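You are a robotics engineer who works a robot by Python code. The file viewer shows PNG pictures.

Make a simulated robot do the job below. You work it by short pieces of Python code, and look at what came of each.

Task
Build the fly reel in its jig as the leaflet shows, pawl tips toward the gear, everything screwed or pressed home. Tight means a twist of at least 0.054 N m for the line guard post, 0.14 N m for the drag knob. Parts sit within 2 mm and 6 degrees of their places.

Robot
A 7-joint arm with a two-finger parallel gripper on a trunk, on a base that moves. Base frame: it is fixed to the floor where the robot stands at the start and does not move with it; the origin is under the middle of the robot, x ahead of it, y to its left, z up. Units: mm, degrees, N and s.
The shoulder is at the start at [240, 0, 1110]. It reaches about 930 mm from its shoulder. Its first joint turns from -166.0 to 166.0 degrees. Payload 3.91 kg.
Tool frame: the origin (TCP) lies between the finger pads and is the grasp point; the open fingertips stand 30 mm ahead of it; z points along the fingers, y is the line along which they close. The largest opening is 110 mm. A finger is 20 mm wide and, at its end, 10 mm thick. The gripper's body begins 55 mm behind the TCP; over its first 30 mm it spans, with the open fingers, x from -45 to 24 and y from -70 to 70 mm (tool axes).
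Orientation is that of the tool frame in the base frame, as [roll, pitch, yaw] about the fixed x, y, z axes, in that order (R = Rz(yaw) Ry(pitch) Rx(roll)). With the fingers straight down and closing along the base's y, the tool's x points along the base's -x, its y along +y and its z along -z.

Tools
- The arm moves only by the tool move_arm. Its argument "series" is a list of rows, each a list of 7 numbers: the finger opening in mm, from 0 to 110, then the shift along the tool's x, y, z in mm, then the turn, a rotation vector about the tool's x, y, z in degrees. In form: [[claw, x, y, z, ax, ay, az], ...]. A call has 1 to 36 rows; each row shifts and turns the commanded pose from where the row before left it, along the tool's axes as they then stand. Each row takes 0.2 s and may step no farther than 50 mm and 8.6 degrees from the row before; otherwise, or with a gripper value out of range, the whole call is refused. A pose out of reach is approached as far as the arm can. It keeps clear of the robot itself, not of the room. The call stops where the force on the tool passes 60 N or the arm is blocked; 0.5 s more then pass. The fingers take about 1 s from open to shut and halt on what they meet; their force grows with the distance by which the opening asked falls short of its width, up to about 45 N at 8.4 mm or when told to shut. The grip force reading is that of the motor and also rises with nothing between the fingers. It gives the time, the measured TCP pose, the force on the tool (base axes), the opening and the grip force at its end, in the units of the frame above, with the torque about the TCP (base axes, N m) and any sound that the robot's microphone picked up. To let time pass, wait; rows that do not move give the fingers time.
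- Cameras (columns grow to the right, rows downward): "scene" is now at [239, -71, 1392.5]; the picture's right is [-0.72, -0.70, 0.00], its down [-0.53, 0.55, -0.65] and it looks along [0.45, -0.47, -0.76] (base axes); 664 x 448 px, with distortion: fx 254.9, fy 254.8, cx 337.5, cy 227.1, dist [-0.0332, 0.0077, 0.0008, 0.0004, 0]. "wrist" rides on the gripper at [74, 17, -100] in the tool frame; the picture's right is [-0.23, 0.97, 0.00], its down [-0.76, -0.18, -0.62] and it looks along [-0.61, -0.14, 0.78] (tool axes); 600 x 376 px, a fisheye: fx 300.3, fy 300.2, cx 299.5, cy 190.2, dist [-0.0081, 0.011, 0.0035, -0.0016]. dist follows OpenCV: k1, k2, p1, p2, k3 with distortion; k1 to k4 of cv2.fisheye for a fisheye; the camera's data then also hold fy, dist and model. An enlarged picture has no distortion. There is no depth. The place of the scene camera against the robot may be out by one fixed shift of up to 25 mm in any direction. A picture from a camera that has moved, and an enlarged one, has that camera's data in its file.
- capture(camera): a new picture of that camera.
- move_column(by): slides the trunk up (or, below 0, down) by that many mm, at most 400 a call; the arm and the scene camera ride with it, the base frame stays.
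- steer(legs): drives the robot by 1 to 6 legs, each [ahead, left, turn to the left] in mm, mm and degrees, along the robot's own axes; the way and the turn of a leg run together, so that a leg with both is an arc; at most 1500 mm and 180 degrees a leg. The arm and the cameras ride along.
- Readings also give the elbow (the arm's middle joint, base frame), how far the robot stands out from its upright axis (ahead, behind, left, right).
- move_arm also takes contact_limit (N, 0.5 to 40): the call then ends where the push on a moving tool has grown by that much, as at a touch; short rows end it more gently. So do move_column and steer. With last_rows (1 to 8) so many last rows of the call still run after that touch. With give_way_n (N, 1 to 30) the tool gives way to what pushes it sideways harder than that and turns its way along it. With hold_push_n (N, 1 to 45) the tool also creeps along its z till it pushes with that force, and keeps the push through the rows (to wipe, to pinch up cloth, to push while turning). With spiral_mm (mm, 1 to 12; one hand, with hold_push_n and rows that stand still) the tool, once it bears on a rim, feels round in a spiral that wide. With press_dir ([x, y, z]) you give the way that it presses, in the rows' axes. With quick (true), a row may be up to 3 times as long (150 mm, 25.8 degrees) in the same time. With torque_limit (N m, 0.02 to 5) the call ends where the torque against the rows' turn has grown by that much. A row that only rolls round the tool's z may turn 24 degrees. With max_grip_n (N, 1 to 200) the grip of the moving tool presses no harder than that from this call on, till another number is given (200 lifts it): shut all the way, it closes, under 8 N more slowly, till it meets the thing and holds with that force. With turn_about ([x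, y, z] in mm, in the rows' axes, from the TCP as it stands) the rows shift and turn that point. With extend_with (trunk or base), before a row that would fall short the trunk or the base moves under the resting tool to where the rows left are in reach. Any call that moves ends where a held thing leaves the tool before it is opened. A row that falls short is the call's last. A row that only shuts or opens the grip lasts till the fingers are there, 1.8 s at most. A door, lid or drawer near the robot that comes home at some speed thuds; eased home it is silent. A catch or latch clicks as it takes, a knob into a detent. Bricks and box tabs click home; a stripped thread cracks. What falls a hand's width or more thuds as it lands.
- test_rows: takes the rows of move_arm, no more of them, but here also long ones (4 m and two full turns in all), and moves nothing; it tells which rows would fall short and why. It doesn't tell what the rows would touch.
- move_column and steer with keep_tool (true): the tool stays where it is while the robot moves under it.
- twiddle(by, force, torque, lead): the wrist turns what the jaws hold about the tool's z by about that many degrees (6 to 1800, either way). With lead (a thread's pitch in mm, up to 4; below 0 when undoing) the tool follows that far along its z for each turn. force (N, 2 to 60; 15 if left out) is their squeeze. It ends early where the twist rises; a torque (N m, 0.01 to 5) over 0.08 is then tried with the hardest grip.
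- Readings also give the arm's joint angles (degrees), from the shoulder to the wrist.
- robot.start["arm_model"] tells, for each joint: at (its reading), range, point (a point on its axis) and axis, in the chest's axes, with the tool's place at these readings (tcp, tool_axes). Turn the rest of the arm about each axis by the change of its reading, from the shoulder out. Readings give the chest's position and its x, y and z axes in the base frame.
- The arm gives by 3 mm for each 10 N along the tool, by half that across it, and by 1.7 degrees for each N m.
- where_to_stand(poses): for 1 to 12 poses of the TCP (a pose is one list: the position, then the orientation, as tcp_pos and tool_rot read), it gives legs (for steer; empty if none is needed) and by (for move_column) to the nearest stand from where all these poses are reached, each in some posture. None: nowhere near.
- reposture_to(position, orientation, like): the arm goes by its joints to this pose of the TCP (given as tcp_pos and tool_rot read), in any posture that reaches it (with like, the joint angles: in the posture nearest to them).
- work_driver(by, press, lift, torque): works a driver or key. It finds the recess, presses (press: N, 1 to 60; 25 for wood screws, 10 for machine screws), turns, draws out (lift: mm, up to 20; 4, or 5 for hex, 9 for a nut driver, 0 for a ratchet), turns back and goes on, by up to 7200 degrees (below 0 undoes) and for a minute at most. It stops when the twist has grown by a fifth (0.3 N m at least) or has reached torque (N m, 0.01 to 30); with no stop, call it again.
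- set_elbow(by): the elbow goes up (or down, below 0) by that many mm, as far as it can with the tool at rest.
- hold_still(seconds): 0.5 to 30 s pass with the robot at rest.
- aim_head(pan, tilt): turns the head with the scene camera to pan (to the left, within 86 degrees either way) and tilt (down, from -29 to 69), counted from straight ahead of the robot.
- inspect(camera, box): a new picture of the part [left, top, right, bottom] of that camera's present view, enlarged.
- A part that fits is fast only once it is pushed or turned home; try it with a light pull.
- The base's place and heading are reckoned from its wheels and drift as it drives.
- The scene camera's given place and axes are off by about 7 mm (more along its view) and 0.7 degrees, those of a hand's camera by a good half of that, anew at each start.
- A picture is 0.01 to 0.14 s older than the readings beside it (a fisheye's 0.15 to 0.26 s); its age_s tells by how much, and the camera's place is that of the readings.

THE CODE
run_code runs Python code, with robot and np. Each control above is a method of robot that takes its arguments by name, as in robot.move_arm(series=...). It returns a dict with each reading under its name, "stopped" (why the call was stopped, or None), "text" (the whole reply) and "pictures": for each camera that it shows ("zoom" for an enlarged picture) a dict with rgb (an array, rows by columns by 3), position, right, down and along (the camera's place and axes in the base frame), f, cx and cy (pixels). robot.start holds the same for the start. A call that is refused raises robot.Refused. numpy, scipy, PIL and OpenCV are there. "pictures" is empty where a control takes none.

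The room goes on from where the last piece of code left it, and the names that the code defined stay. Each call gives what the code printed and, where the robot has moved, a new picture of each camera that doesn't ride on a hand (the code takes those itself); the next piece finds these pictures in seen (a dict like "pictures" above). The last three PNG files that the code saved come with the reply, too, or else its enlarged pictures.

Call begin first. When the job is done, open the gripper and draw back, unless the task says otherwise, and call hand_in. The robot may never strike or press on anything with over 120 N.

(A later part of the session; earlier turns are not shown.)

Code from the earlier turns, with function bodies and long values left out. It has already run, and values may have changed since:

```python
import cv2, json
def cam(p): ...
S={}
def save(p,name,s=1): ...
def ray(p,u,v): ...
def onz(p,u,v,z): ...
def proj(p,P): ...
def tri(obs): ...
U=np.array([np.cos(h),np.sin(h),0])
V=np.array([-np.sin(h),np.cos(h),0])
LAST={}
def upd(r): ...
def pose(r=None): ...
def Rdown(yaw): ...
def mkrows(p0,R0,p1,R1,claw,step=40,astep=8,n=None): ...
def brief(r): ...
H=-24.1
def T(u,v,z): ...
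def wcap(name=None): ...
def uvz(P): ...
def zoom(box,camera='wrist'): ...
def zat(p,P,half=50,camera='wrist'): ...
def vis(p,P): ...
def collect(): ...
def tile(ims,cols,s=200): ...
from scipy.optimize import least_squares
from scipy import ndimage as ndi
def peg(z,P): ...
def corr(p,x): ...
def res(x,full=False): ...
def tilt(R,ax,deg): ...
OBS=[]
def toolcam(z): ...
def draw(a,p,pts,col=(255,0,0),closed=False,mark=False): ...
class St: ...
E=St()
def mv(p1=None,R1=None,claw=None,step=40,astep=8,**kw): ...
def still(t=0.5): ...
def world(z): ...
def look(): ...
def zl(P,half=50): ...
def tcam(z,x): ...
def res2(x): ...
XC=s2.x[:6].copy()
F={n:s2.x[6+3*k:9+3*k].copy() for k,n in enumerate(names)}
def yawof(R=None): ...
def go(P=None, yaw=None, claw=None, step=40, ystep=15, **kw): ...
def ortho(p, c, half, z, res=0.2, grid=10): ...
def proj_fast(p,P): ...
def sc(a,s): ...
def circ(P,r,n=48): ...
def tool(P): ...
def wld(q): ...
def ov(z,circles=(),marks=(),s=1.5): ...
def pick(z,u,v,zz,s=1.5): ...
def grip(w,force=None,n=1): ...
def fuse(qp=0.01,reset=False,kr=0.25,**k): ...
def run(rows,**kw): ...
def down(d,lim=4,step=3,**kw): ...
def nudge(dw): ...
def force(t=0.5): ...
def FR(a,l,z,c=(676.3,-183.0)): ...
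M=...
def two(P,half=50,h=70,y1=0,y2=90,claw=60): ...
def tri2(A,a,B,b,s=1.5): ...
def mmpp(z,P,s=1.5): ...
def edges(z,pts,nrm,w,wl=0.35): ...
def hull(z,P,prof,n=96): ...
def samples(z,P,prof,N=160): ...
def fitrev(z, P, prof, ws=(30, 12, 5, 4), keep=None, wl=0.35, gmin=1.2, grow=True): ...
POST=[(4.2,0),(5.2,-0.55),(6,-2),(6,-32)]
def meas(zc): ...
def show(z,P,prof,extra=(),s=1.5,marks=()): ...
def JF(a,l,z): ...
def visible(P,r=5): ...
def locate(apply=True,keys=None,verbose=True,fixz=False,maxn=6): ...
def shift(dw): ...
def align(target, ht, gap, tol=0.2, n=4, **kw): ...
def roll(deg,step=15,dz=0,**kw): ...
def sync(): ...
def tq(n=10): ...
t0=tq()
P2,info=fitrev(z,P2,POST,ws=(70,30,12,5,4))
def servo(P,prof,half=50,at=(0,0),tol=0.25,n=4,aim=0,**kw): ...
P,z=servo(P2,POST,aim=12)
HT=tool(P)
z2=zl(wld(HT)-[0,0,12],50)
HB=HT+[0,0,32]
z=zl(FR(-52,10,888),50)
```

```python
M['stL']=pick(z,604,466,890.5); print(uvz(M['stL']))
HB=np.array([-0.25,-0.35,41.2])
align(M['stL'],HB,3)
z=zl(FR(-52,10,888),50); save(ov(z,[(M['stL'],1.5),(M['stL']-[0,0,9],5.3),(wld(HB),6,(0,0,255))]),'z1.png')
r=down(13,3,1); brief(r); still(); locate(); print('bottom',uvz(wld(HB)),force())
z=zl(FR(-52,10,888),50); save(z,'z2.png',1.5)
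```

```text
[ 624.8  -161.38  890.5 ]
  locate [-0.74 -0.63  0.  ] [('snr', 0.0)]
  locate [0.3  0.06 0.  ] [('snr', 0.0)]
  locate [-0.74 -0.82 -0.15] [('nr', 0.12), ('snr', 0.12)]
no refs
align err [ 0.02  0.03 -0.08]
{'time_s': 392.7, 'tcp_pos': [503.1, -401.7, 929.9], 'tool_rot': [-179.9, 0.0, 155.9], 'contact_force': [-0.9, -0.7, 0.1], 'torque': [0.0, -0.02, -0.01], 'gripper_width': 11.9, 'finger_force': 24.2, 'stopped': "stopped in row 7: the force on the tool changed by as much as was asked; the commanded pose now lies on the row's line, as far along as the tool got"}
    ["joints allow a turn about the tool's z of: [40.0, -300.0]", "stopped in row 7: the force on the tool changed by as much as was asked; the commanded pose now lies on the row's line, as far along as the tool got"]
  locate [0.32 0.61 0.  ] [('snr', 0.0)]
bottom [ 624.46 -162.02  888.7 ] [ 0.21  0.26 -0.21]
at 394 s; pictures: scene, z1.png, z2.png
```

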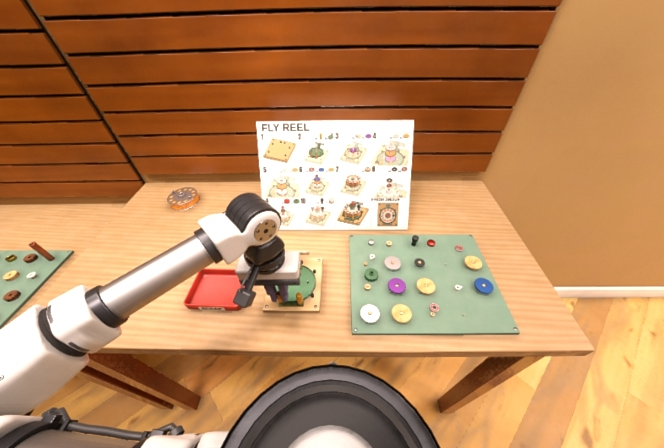

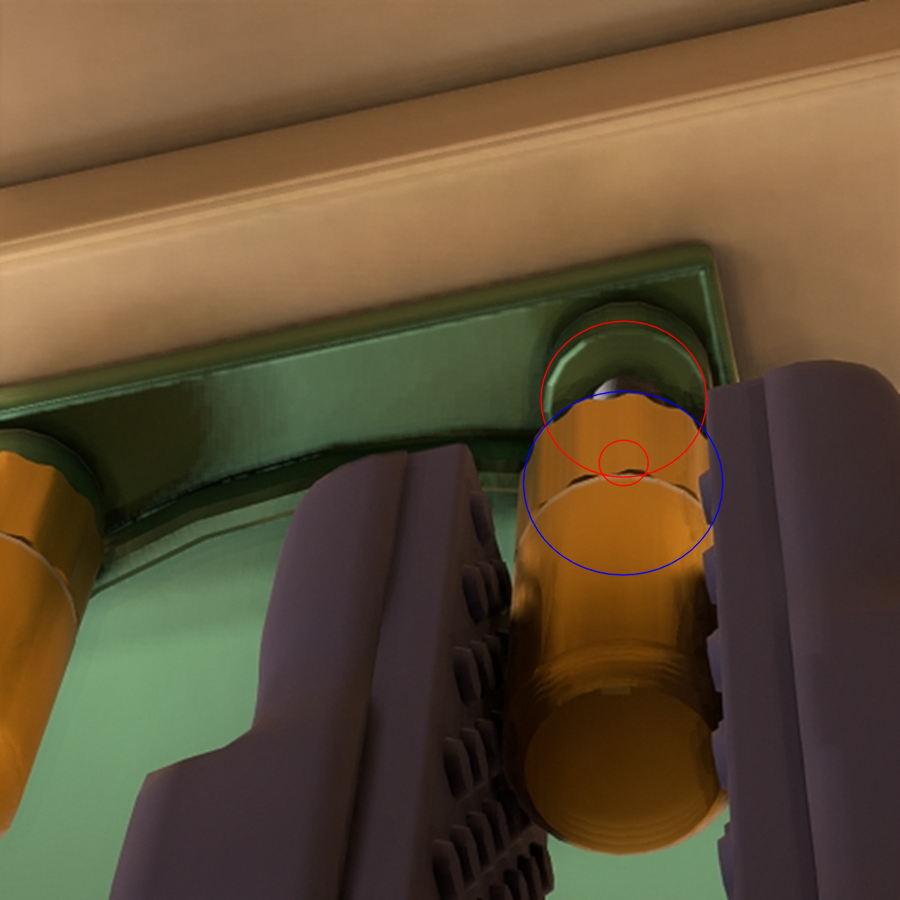

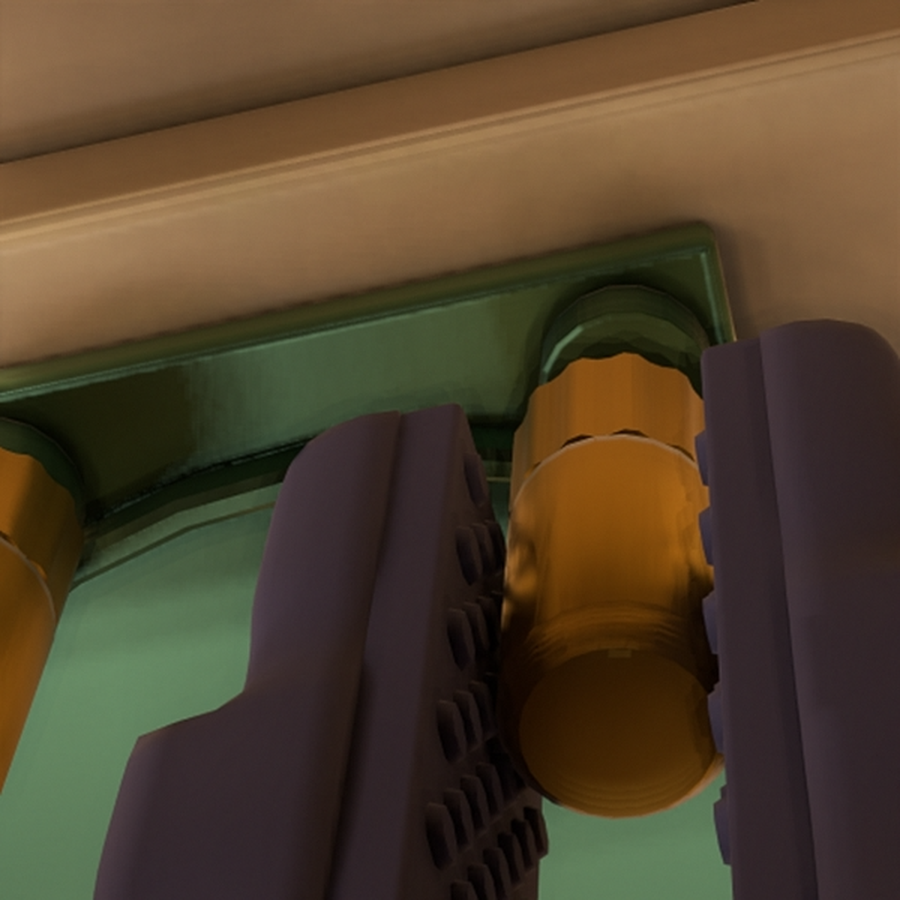

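```python
r=roll(-270); brief(r); print(force())
r=roll(285,hold_push_n=3,torque_limit=0.08); brief(r); still(); locate(); print('bottom z',uvz(wld(HB)),force(),E.yaw)
z=zl(M['stL']+[0,0,3],50); save(z,'z1.png',1.5)
if wld(HB)[2]<886:
    for i in range(3):
        r=upd(robot.twiddle(by=540,force=15,torque=0.075,lead=0.8)); brief(r); sync()
        if r['stopped']: break
    still(); locate(); print(uvz(E.p))
    z=zl(M['stL']+[0,0,8],50); save(z,'z2.png',1.5)
```

```text
{'time_s': 397.8, 'tcp_pos': [503.3, -402.9, 931.5], 'tool_rot': [-179.9, -0.1, 65.7], 'contact_force': [0.0, 0.5, -0.6], 'torque': [-0.01, 0.02, -0.02], 'gripper_width': 11.9, 'finger_force': 24.4, 'stopped': None}
    ["joints allow a turn about the tool's z of: [310.0, -30.0]"]
[-0.04  0.03 -0.59]
{'time_s': 402.5, 'tcp_pos': [503.9, -402.9, 925.0], 'tool_rot': [-179.9, 0.1, 140.9], 'contact_force': [1.2, -0.6, 1.9], 'torque': [0.05, 0.03, 0.01], 'gripper_width': 11.9, 'finger_force': 24.8, 'stopped': None}
    ["joints allow a turn about the tool's z of: [20.0, -320.0]"]
  locate [ 0.17 -1.14  0.  ] [('snr', 0.0)]
bottom z [ 624.49 -161.33  883.8 ] [0.25 0.   3.02] -15.030015922759048
{'time_s': 437.6, 'tcp_pos': [504.9, -401.5, 923.9], 'tool_rot': [-179.5, -0.1, 140.2], 'contact_force': [0.1, -0.5, 0.4], 'torque': [-0.01, 0.0, 0.0], 'gripper_width': 20.3, 'finger_force': 0.1, 'stopped': None}
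    ['mean force: [0.04, 0.08, 0.04]', 'fingers rolled: 540.0', 'strokes: 4']
{'time_s': 473.8, 'tcp_pos': [505.0, -402.1, 923.0], 'tool_rot': [-179.8, -0.5, -171.6], 'contact_force': [-0.2, 1.0, -0.2], 'torque': [0.0, -0.01, -0.05], 'gripper_width': 20.7, 'finger_force': 0.1, 'stopped': 'the twist at the wrist rose to the torque asked for'}
    ['mean force: [0.07, 0.06, 0.02]', 'fingers rolled: 317.0', 'strokes: 4', 'stopped: the twist at the wrist rose to the torque asked for']
  locate [0.83 0.1  1.76] [('nr', 0.2), ('fr', 0.33), ('snr', 0.12)]
[ 624.35 -160.94  921.24]
at 474 s; pictures: scene, z1.png, z2.png
```

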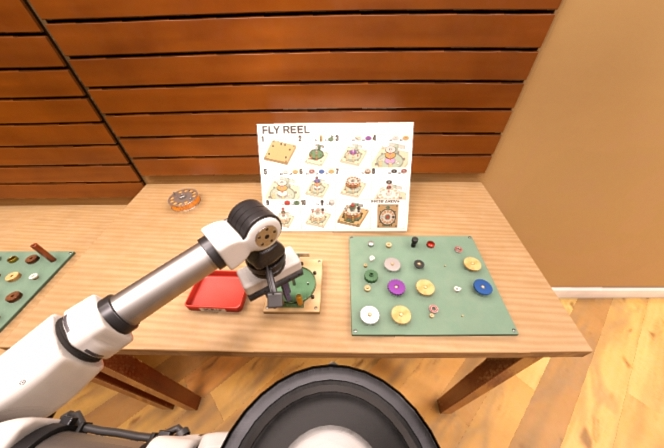

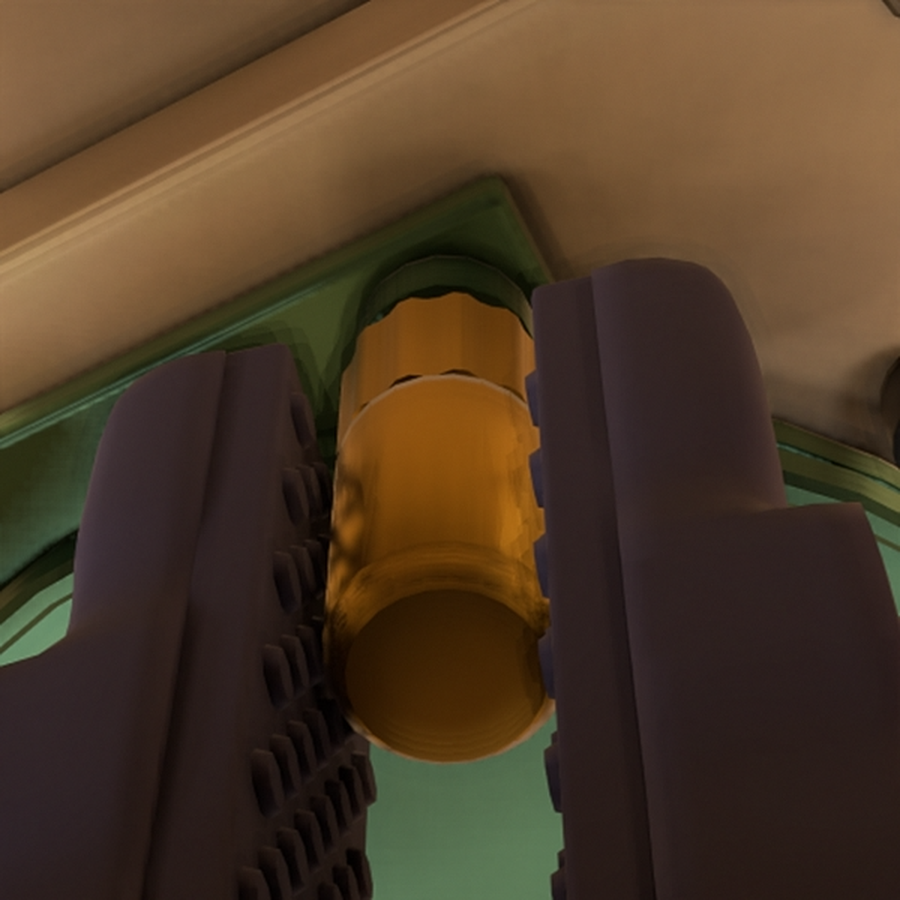

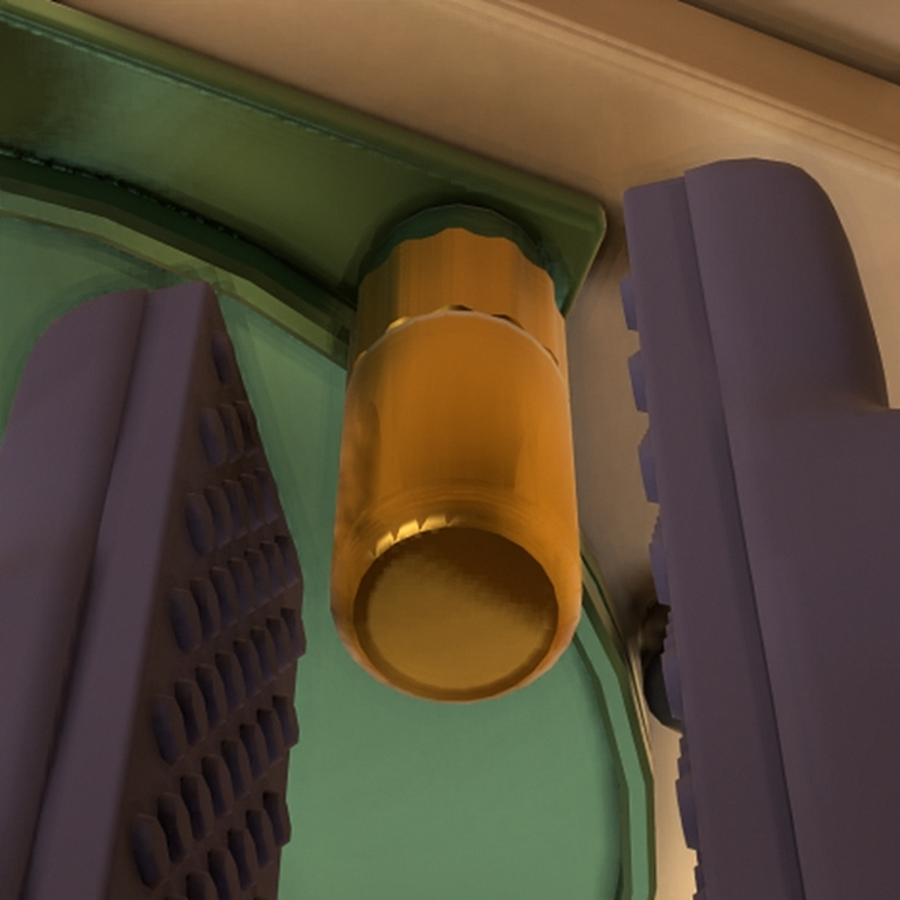

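```python
def check_twist(goal,F=25,step=1.0,nmax=8):
    np.set_printoptions(precision=3)
    t0=tq()[0][2]; grip(0,F); print('shut',tq(4),LAST['gripper_width']); tot=0
    for i in range(nmax):
        roll(step); tot+=step; t=tq(8); print(tot,round(t[0][2]-t0,3),t[2])
        if t[0][2]-t0>goal: break
    np.set_printoptions(precision=2)
    return t[0][2]-t0
P,z=servo(M['stL']+[0,0,23],POST,aim=12,n=2,tol=0.5,at=(0,-0.2)); 
check_twist(0.07)
roll(-1); grip(26); go([E.p[0],E.p[1],985],None,step=15)
go(T(662,-424,985),0,claw=60); still()
z=zoom([255,250,335,320],'scene'); save(z,'z1.png',1.5)
```

```text
servo [-0.26 -0.18  7.74] {'inl': 106, 'n': 149, 'grow': np.float64(0.11)}
shut (array([0.   , 0.   , 0.002]), np.float64(0.03269174207655505), array([-0.125,  0.2  ,  0.013])) 11.3
1.0 0.065 [ 0.371  0.371 -0.109]
2.0 0.064 [0.214 0.47  0.04 ]
3.0 0.082 [0.225 0.322 0.116]
at 502 s; pictures: scene, z1.png
```

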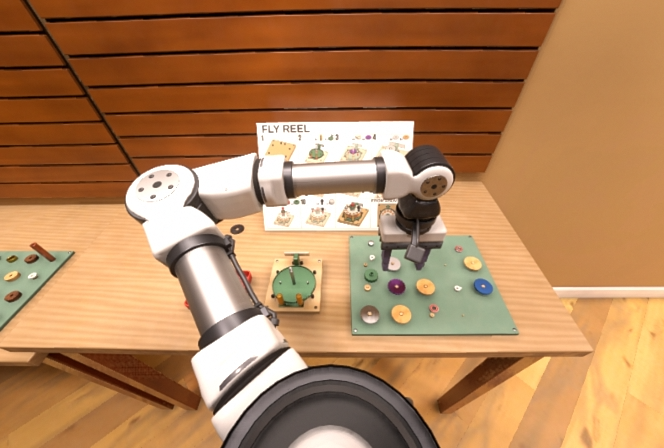

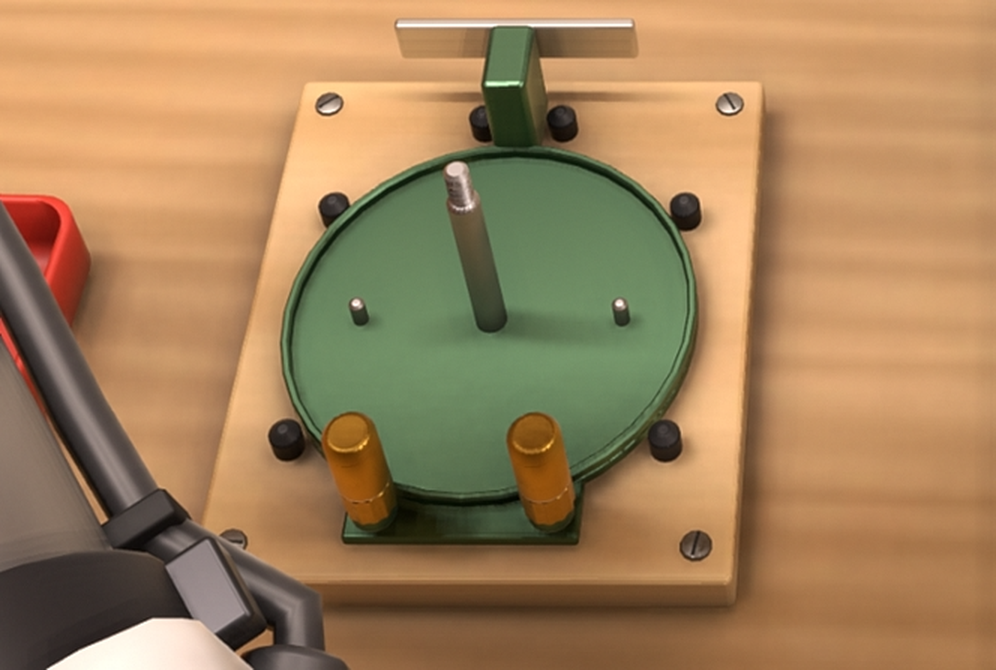

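```python
def anchored(n):
    out=[]
    for nn,i,z,u,v in OBS:
        if nn!=n: continue
        q=corr(z,XC); o,d=ray(q,u,v); e=F[n]-o; q['position']=o+(e-d*(e@d)); q.pop('lab',None); out.append(q)
    return out
def fitdisc(views,P,r,t,ws=(25,10,4,3),ch=0.3):
    x=np.array([*P,r,t],float)
    for w in ws:
        Js=[];ds=[]
        for z in views:
            prof=[(x[3]-ch,0),(x[3],-ch),(x[3],-x[4]+ch),(x[3]-ch,-x[4])]
            S3,uv,nr=samples(z,x[:3],prof); d,g=edges(z,uv,nr,w,0.35); ok=(g>1.5)&(uv.min(1)>3)&(uv.max(1)<596)
            rad=S3*[1,1,0]; rad/=np.linalg.norm(rad,axis=1)[:,None]; bot=np.outer(S3[:,2]/x[4],[0,0,1.])
            J=np.stack([((proj_fast(z,S3+x[:3]+e)-uv)*nr).sum(1) for e in [*np.eye(3),rad,bot]],1)
            Js.append(J[ok]);ds.append(d[ok])
        J=np.vstack(Js);d=np.concatenate(ds)
        dx=least_squares(lambda a:J@a-d,np.zeros(5),loss='cauchy',f_scale=max(1,w/6)).x; x+=dx
    return x,float((abs(J@dx-d)<2).mean())
D={}
for n,(r,t) in dict(gear=(20.5,5),steelA=(20.5,2),steelB=(20.5,2),black=(12,2.5),blue=(20.5,4)).items():
    vs=anchored(n); x,q=fitdisc(vs,F[n]+[0,0,1],r,t); D[n]=x; print(n,len(vs),uvz(x[:3]),x[3:],round(q,2))
ims=[]
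for n in('gear','steelA','black','blue'):
    x=D[n]; vs=anchored(n); z=max(vs,key=lambda q:(lambda e:np.hypot(e[0],e[1])/-e[2]-0.002*np.linalg.norm(e)-(5 if np.hypot(e[0],e[1])/-e[2]>0.9 else 0))(F[n]-q['position']))
    ims.append(ov(z,[(x[:3],x[3]),(x[:3]-[0,0,x[4]],x[3],(0,0,255))],s=1))
save(tile(ims,2,600),'t.png')
```

```text
gear 17 [ 662.   -423.96  882.42] [20.15 -0.01] 0.65
steelA 18 [ 729.85 -425.14  880.14] [20.29  0.74] 0.99
steelB 8 [ 595.44 -354.82  879.98] [20.29  2.64] 0.86
black 15 [ 728.63 -492.94  880.09] [12.86 -0.  ] 0.98
blue 11 [ 658.34 -627.34  881.78] [20.42  0.05] 0.87
at 502 s; pictures: t.png
```

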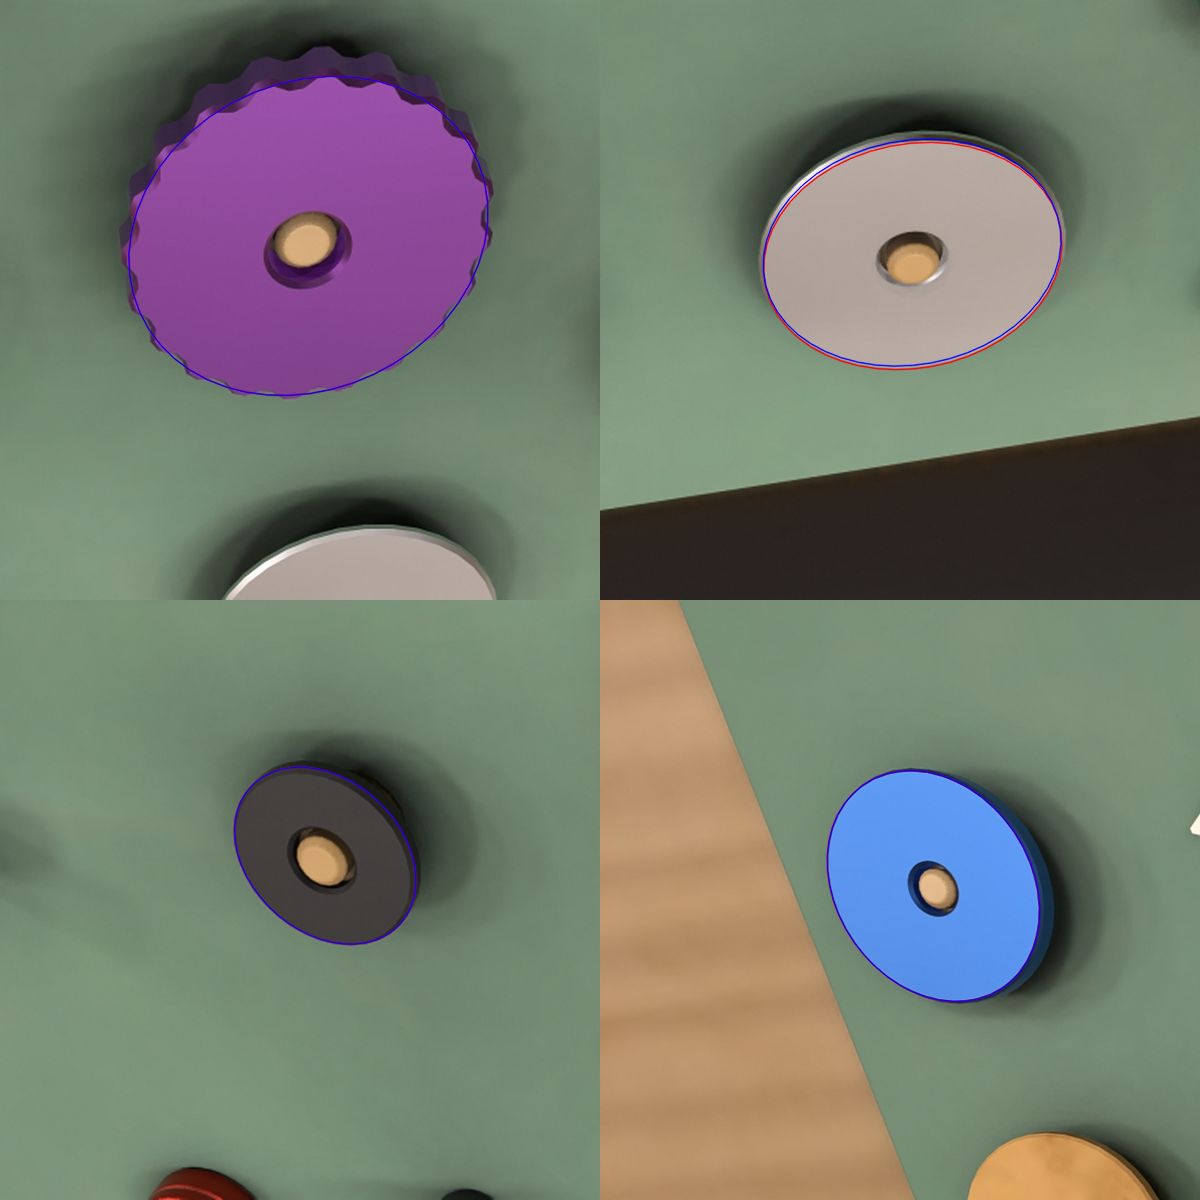

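```python
print(uvz(onz(S['e'],264,231,860)),uvz(onz(S['e'],408,231,860)))
o,d=ray(S['e'],392,155); print([uvz(o+d*(uu-o@U)/(d@U)) for uu in(900,950,1000)])
mv(T(700,-410,1100),Rdown(H),claw=110); mv(T(750,-410,1100),tilt(Rdown(H),[0,1,0],-35)); still(); brief(LAST)
p=look(); save(np.rot90(p['rgb'],2).copy(),'w.png',1.5)
```

```text
[888.11 -68.34 860.  ] [ 886.68 -494.08  860.  ]
[array([ 900.  , -412.65, 1100.71]), array([ 950.  , -424.64, 1072.81]), array([1000.  , -436.62, 1044.92])]
{'time_s': 505.3, 'tcp_pos': [519.1, -680.7, 1100.9], 'tool_rot': [-179.9, 35.1, 156.0], 'contact_force': [-0.1, -0.1, -0.2], 'torque': [-0.02, 0.02, 0.03], 'gripper_width': 110.1, 'finger_force': 0.0, 'stopped': None}
    ['mean force: [0.0, -0.2, 0.16]']
at 505 s; pictures: scene, w.png
```

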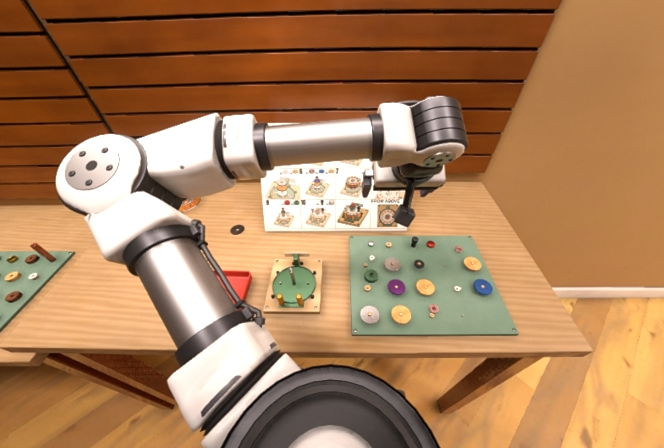

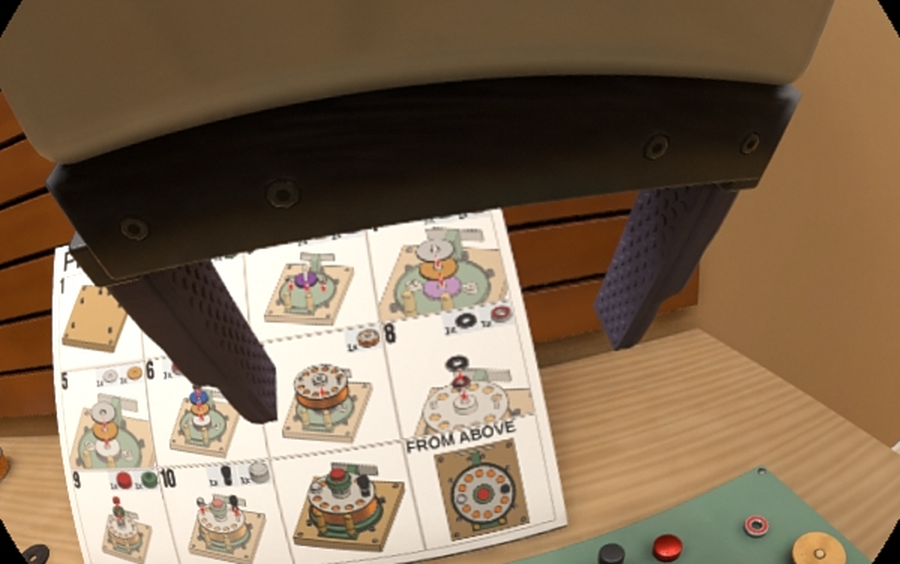

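```python
def rb(l,t,r,b): return [600-r/1.5,376-b/1.5,600-l/1.5,376-t/1.5]
for n,b in dict(z1=(375,215,515,335),z2=(250,230,370,335),z3=(420,425,545,550)).items():
    z=zoom(rb(*b)); save(np.rot90(z['rgb'],2).copy(),n+'.png',1.6)
mv(T(700,-420,1080),Rdown(H)); E.yaw=0; print(LAST['joint angles'])
```

```text
[-42.5, 105.1, 70.9, 118.1, 67.3, 98.8, 100.0]
at 507 s; pictures: scene, z1.png, z2.png, z3.png
```

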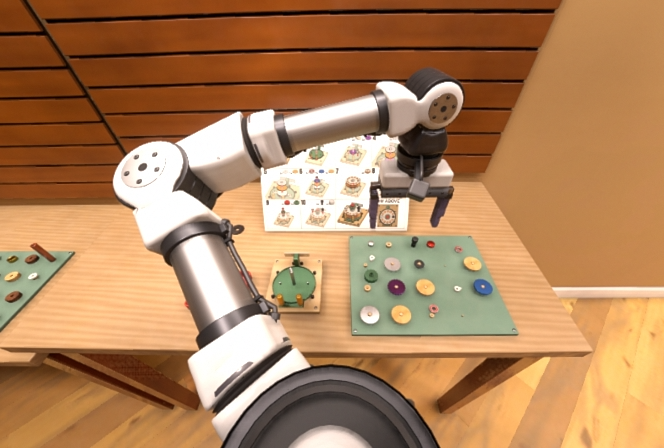

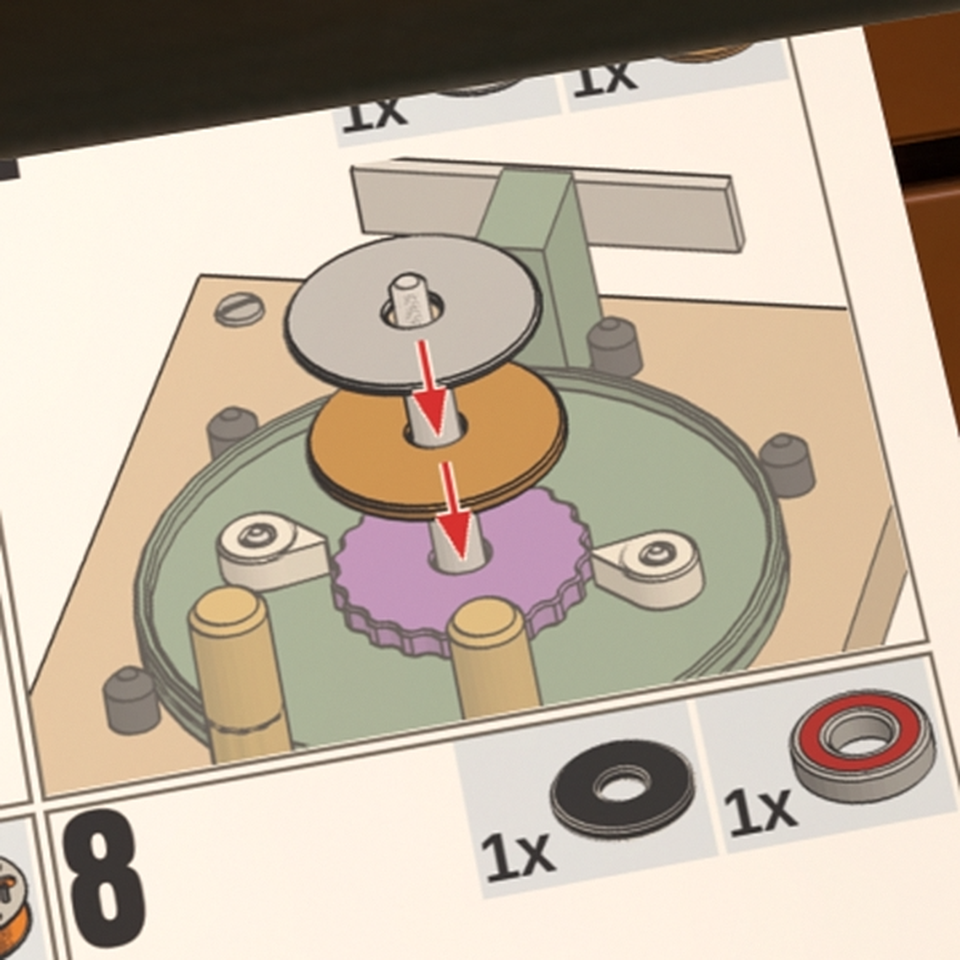

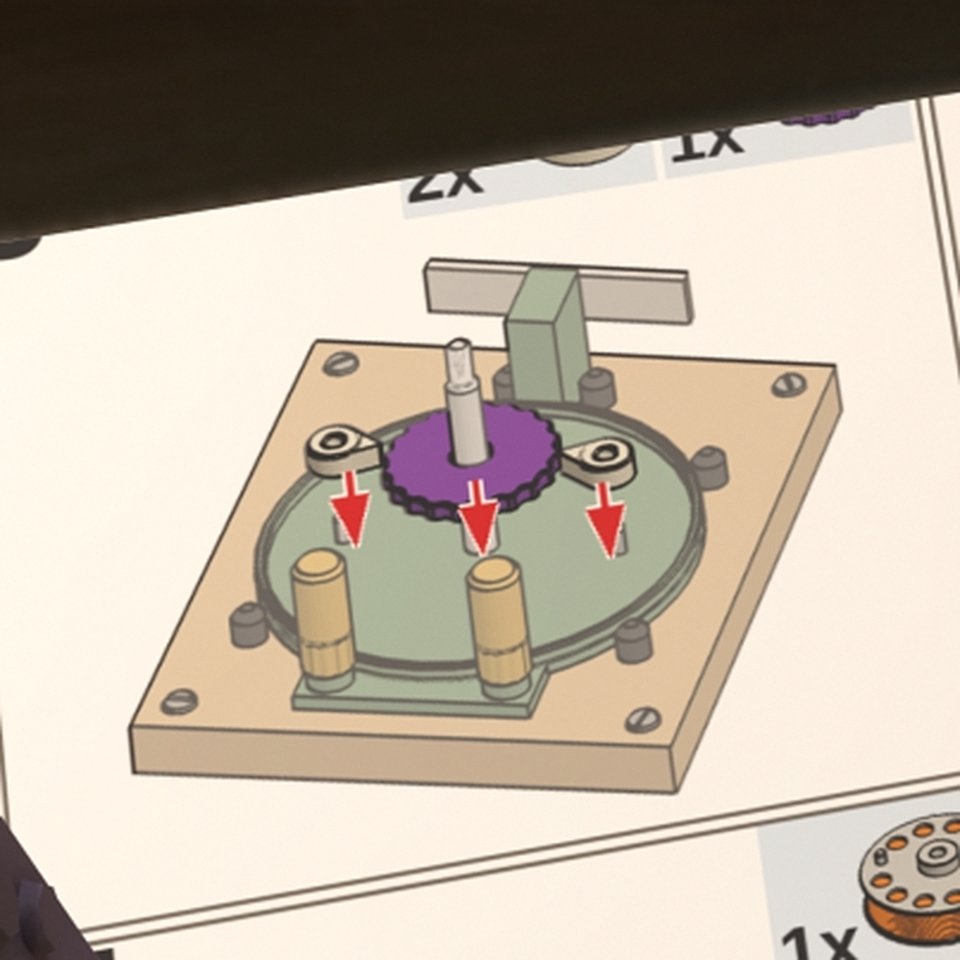

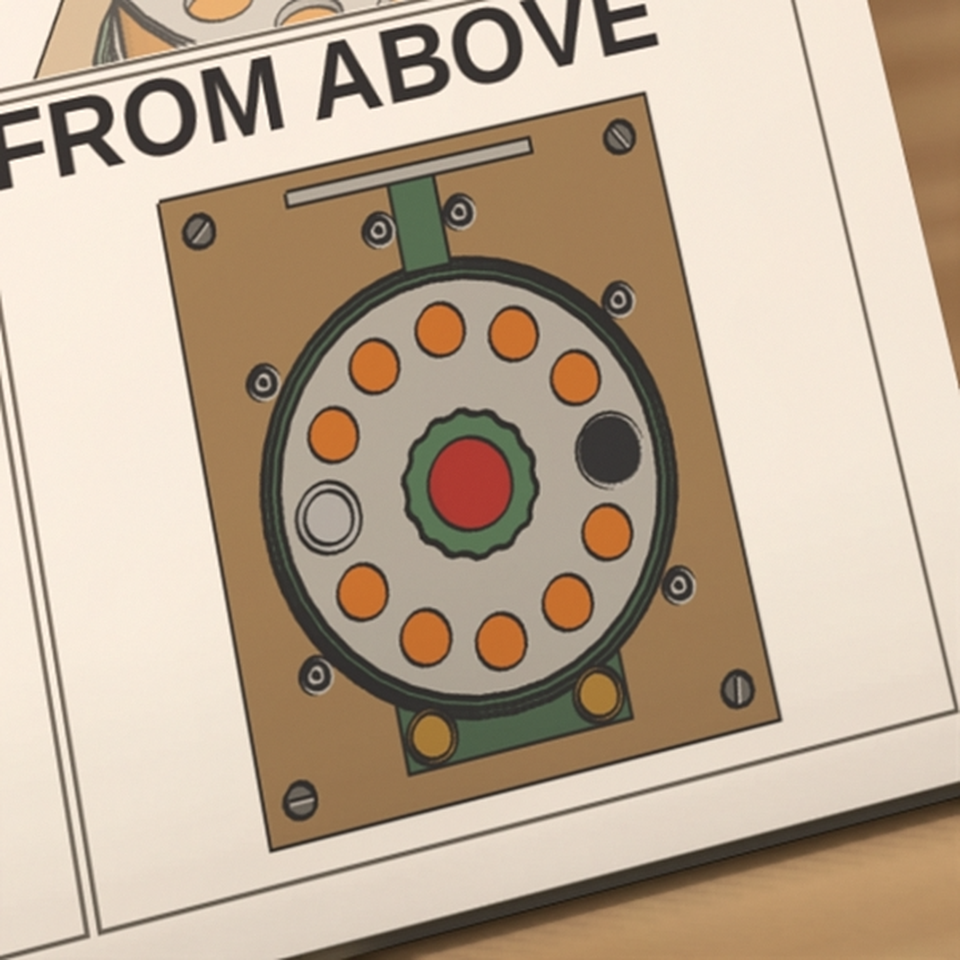

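```python
def backz(z,uv,h):
    d=np.outer((uv[:,0]-z['cx'])/z['f'],z['right'])+np.outer((uv[:,1]-z['cy'])/z['f'],z['down'])+z['along']
    return z['position']+d*((h-z['position'][2])/d[:,2])[:,None]
def fitgear(z,P,t=5):
    lab=cv2.cvtColor(z['rgb'].astype(np.float32)/255,cv2.COLOR_RGB2Lab)
    m=ndi.binary_fill_holes(ndi.binary_opening((lab[...,1]>13),iterations=2))
    c=max(cv2.findContours(m.astype(np.uint8),cv2.RETR_EXTERNAL,cv2.CHAIN_APPROX_NONE)[0],key=len)[:,0].astype(float)
    top=backz(z,c,P[2]-0.4); bot=backz(z,c,P[2]-t+0.4); w=(P-z['position'])[:2]; w/=np.linalg.norm(w)
    s=((top-P)[:,:2]@w)/21; far=s>0.45; near=s<-0.65
    Q=np.vstack([top[far],bot[near]])[:,:2]
    def f(x,n):
        d=Q-x[:2]; th=np.arctan2(d[:,1],d[:,0])-np.radians(H); return np.hypot(*d.T)-x[2]-x[3]*np.cos(n*th)-x[4]*np.sin(n*th)
    best=min(((least_squares(f,[*P[:2],20.5,0,0],args=(n,),loss='cauchy',f_scale=0.4),n) for n in(18,20,22,24)),key=lambda a:a[0].cost)
    x,n=best[0].x,best[1]
    return np.array([x[0],x[1],P[2]]),dict(r=round(x[2],2),n=n,amp=round(np.hypot(x[3],x[4]),2),tooth=round(np.degrees(np.arctan2(x[4],x[3]))/n,1),rms=round(np.median(abs(f(x,n))),2))
PG=T(662,-424,883)
go([PG[0],PG[1],990],90,claw=52); go([PG[0],PG[1],935],90,step=20); still()
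z=zl(PG,62); PG,info=fitgear(z,PG); print(uvz(PG),tool(PG),info); save(ov(z,[(PG,21),(PG,5.2),(PG-[0,0,5],21,(0,0,255))]),'z1.png')
```

```text
[ 661.92 -424.31  883.  ] [ 0.32  0.45 51.87] {'r': np.float64(19.66), 'n': 20, 'amp': np.float64(0.55), 'tooth': np.float64(5.7), 'rms': np.float64(0.11)}
at 511 s; pictures: scene, z1.png
```

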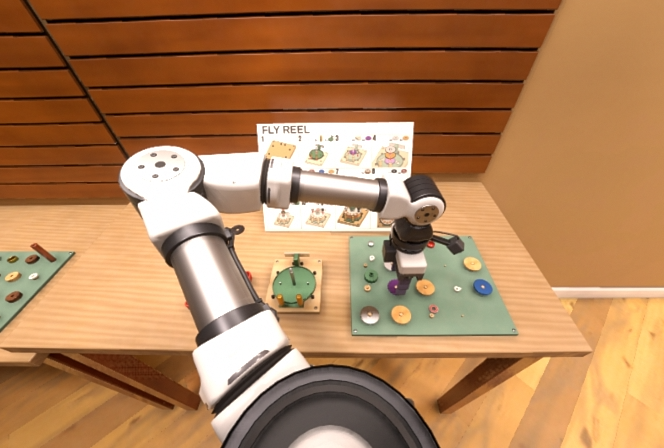

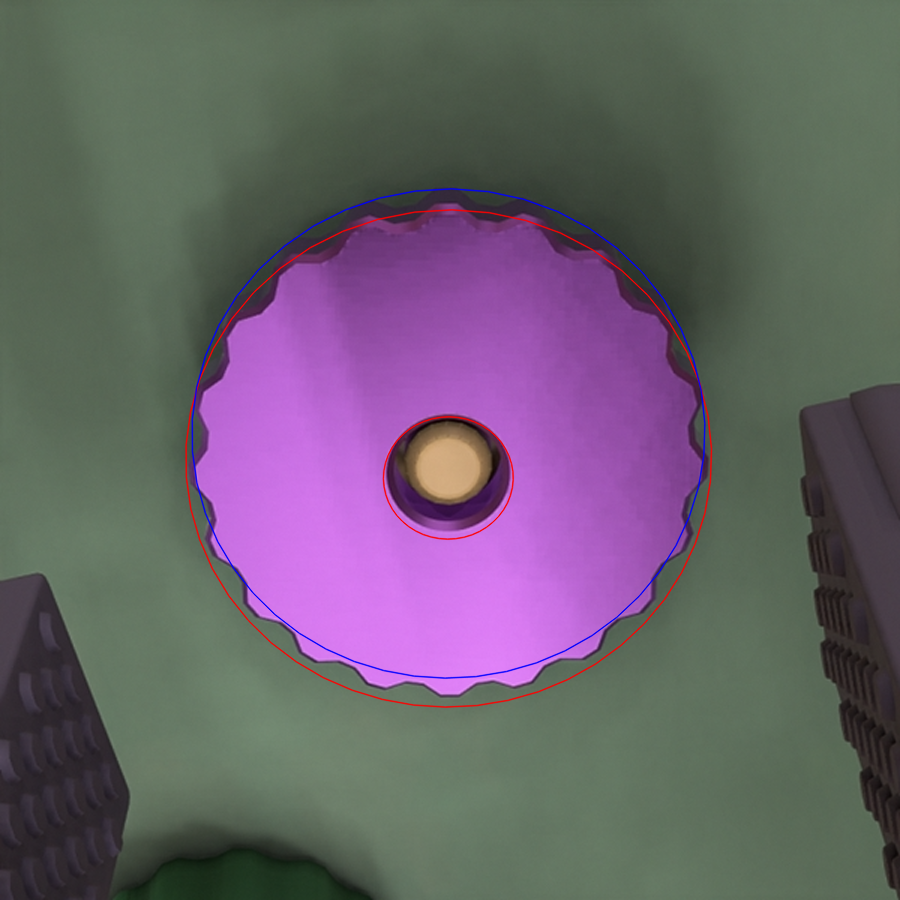

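```python
def fitgear(z,P,r0=20.05):
    lab=cv2.cvtColor(z['rgb'].astype(np.float32)/255,cv2.COLOR_RGB2Lab)
    m=ndi.binary_fill_holes(ndi.binary_opening((lab[...,1]>13),iterations=2))
    c=max(cv2.findContours(m.astype(np.uint8),cv2.RETR_EXTERNAL,cv2.CHAIN_APPROX_NONE)[0],key=len)[:,0].astype(float)
    top=backz(z,c,P[2]-0.3); w=(P-z['position'])[:2]; w/=np.linalg.norm(w)
    Q=top[:,:2] if r0 is None else top[((top-P)[:,:2]@w)/21>-0.1,:2]
    def f(x):
        d=Q-x[:2]; th=np.arctan2(d[:,1],d[:,0])-np.radians(H); return np.hypot(*d.T)-(r0 or x[2])-x[3]*np.cos(20*th)-x[4]*np.sin(20*th)
    x=least_squares(f,[*P[:2],20.1,0,0],loss='cauchy',f_scale=0.3).x
    return np.array([x[0],x[1],P[2]]),dict(r=round(x[2],2),amp=round(np.hypot(x[3],x[4]),2),tooth=round(np.degrees(np.arctan2(x[4],x[3]))/20,1),rms=round(np.median(abs(f(x))),2))
a,info=fitgear(z,PG,None); print(uvz(a),info); RG=info['r']
PG,info=fitgear(z,PG,RG); print(uvz(PG),info)
def servo2(P,fit,half=62,at=(0,-0.3),tol=0.3,n=3):
    for i in range(n):
        still(); z=zl(P,half); P,info=fit(z,P); t=tool(P); e=t[:2]-at
        print('  servo',t,info)
        if np.linalg.norm(e)<tol or i==n-1 or np.linalg.norm(e)>5: break
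        shift(E.R@np.array([e[0],e[1],0]))
    return P,z
go([PG[0],PG[1],918],86.7,step=10); PG,z=servo2(PG,lambda z,P:fitgear(z,P,RG),n=2)
go([E.p[0],E.p[1],908],step=5); PG,z=servo2(PG,lambda z,P:fitgear(z,P,RG))
save(ov(z,[(PG,20.7),(PG,5)]),'z1.png'); print(force())
```

```text
[ 661.79 -424.97  883.  ] {'r': np.float64(20.17), 'amp': np.float64(0.58), 'tooth': np.float64(5.8), 'rms': np.float64(0.05)}
[ 661.8  -424.95  883.  ] {'r': np.float64(64.65), 'amp': np.float64(0.58), 'tooth': np.float64(5.8), 'rms': np.float64(0.05)}
  servo [-0.28 -0.92 34.71] {'r': np.float64(7.85), 'amp': np.float64(0.59), 'tooth': np.float64(5.8), 'rms': np.float64(0.05)}
  servo [ 1.   -0.68 34.38] {'r': np.float64(22.02), 'amp': np.float64(0.59), 'tooth': np.float64(5.7), 'rms': np.float64(0.05)}
  servo [ 0.88 -0.69 24.89] {'r': np.float64(12.38), 'amp': np.float64(0.58), 'tooth': np.float64(5.8), 'rms': np.float64(0.05)}
  servo [-0.36 -0.22 24.79] {'r': np.float64(43.18), 'amp': np.float64(0.59), 'tooth': np.float64(5.8), 'rms': np.float64(0.05)}
  servo [-0.3  -0.24 24.71] {'r': np.float64(26.24), 'amp': np.float64(0.58), 'tooth': np.float64(5.8), 'rms': np.float64(0.05)}
[0.15 0.08 0.3 ]
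at 518 s; pictures: scene, z1.png
```

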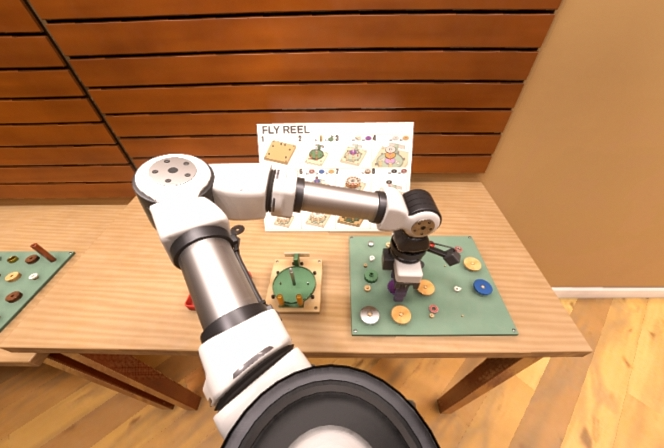

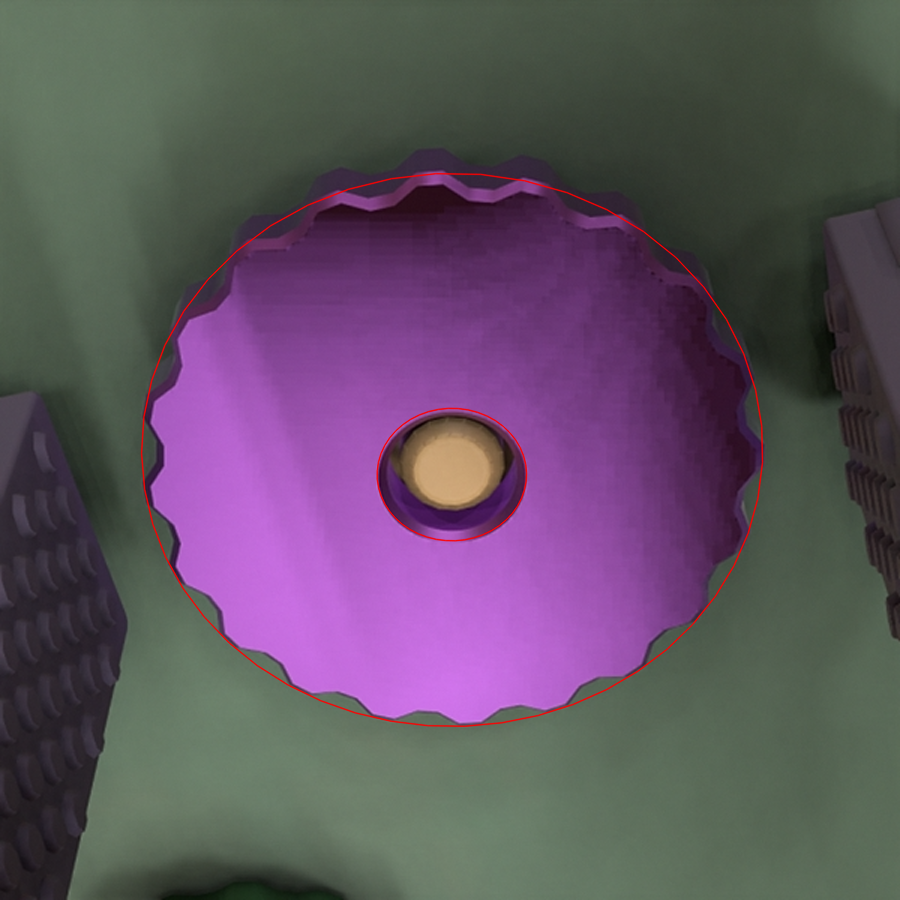

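```python
HT=tool(PG)
grip(45); grip(0,18); still(); brief(LAST)
go(E.p+[0,0,12],step=3); print(force()); go([E.p[0],E.p[1],1000],step=20); still()
z=zl(wld(HT),62); Ph,info=fitgear(z,wld(HT),RG); print(tool(Ph),info); HT=tool(Ph); tooth=info['tooth']-yawof()
save(ov(z,[(Ph,20.7),(Ph,5)]),'z1.png')
yg=-1.3-tooth; yg+=18*round((88-yg)/18); print('yaw',yg)
go(M['sp']+[0,0,45]+V*25,yg,step=30); still(); locate()
z=zl(M['sp']-[0,0,5],50); save(ov(z,[(M['sp'],2),(M['sp']-[0,0,1.5],3),(M['sp']-[0,0,13],4)]),'z2.png')
```

```text
{'time_s': 520.0, 'tcp_pos': [430.7, -658.5, 907.3], 'tool_rot': [180.0, 0.1, -117.4], 'contact_force': [0.1, 0.4, -0.3], 'torque': [0.01, 0.01, 0.03], 'gripper_width': 40.6, 'finger_force': 16.7, 'stopped': None}
    ['mean force: [-0.38, -0.11, 0.05]']
[-0.44  0.08 -0.17]
[-0.48 -0.11 24.71] {'r': np.float64(25.57), 'amp': np.float64(0.57), 'tooth': np.float64(5.4), 'rms': np.float64(0.06)}
yaw 80.00000296321052
  locate [-0.27  1.01  0.94] [('nl', 0.12), ('tr', 0.13)]
at 526 s; pictures: scene, z1.png, z2.png
```

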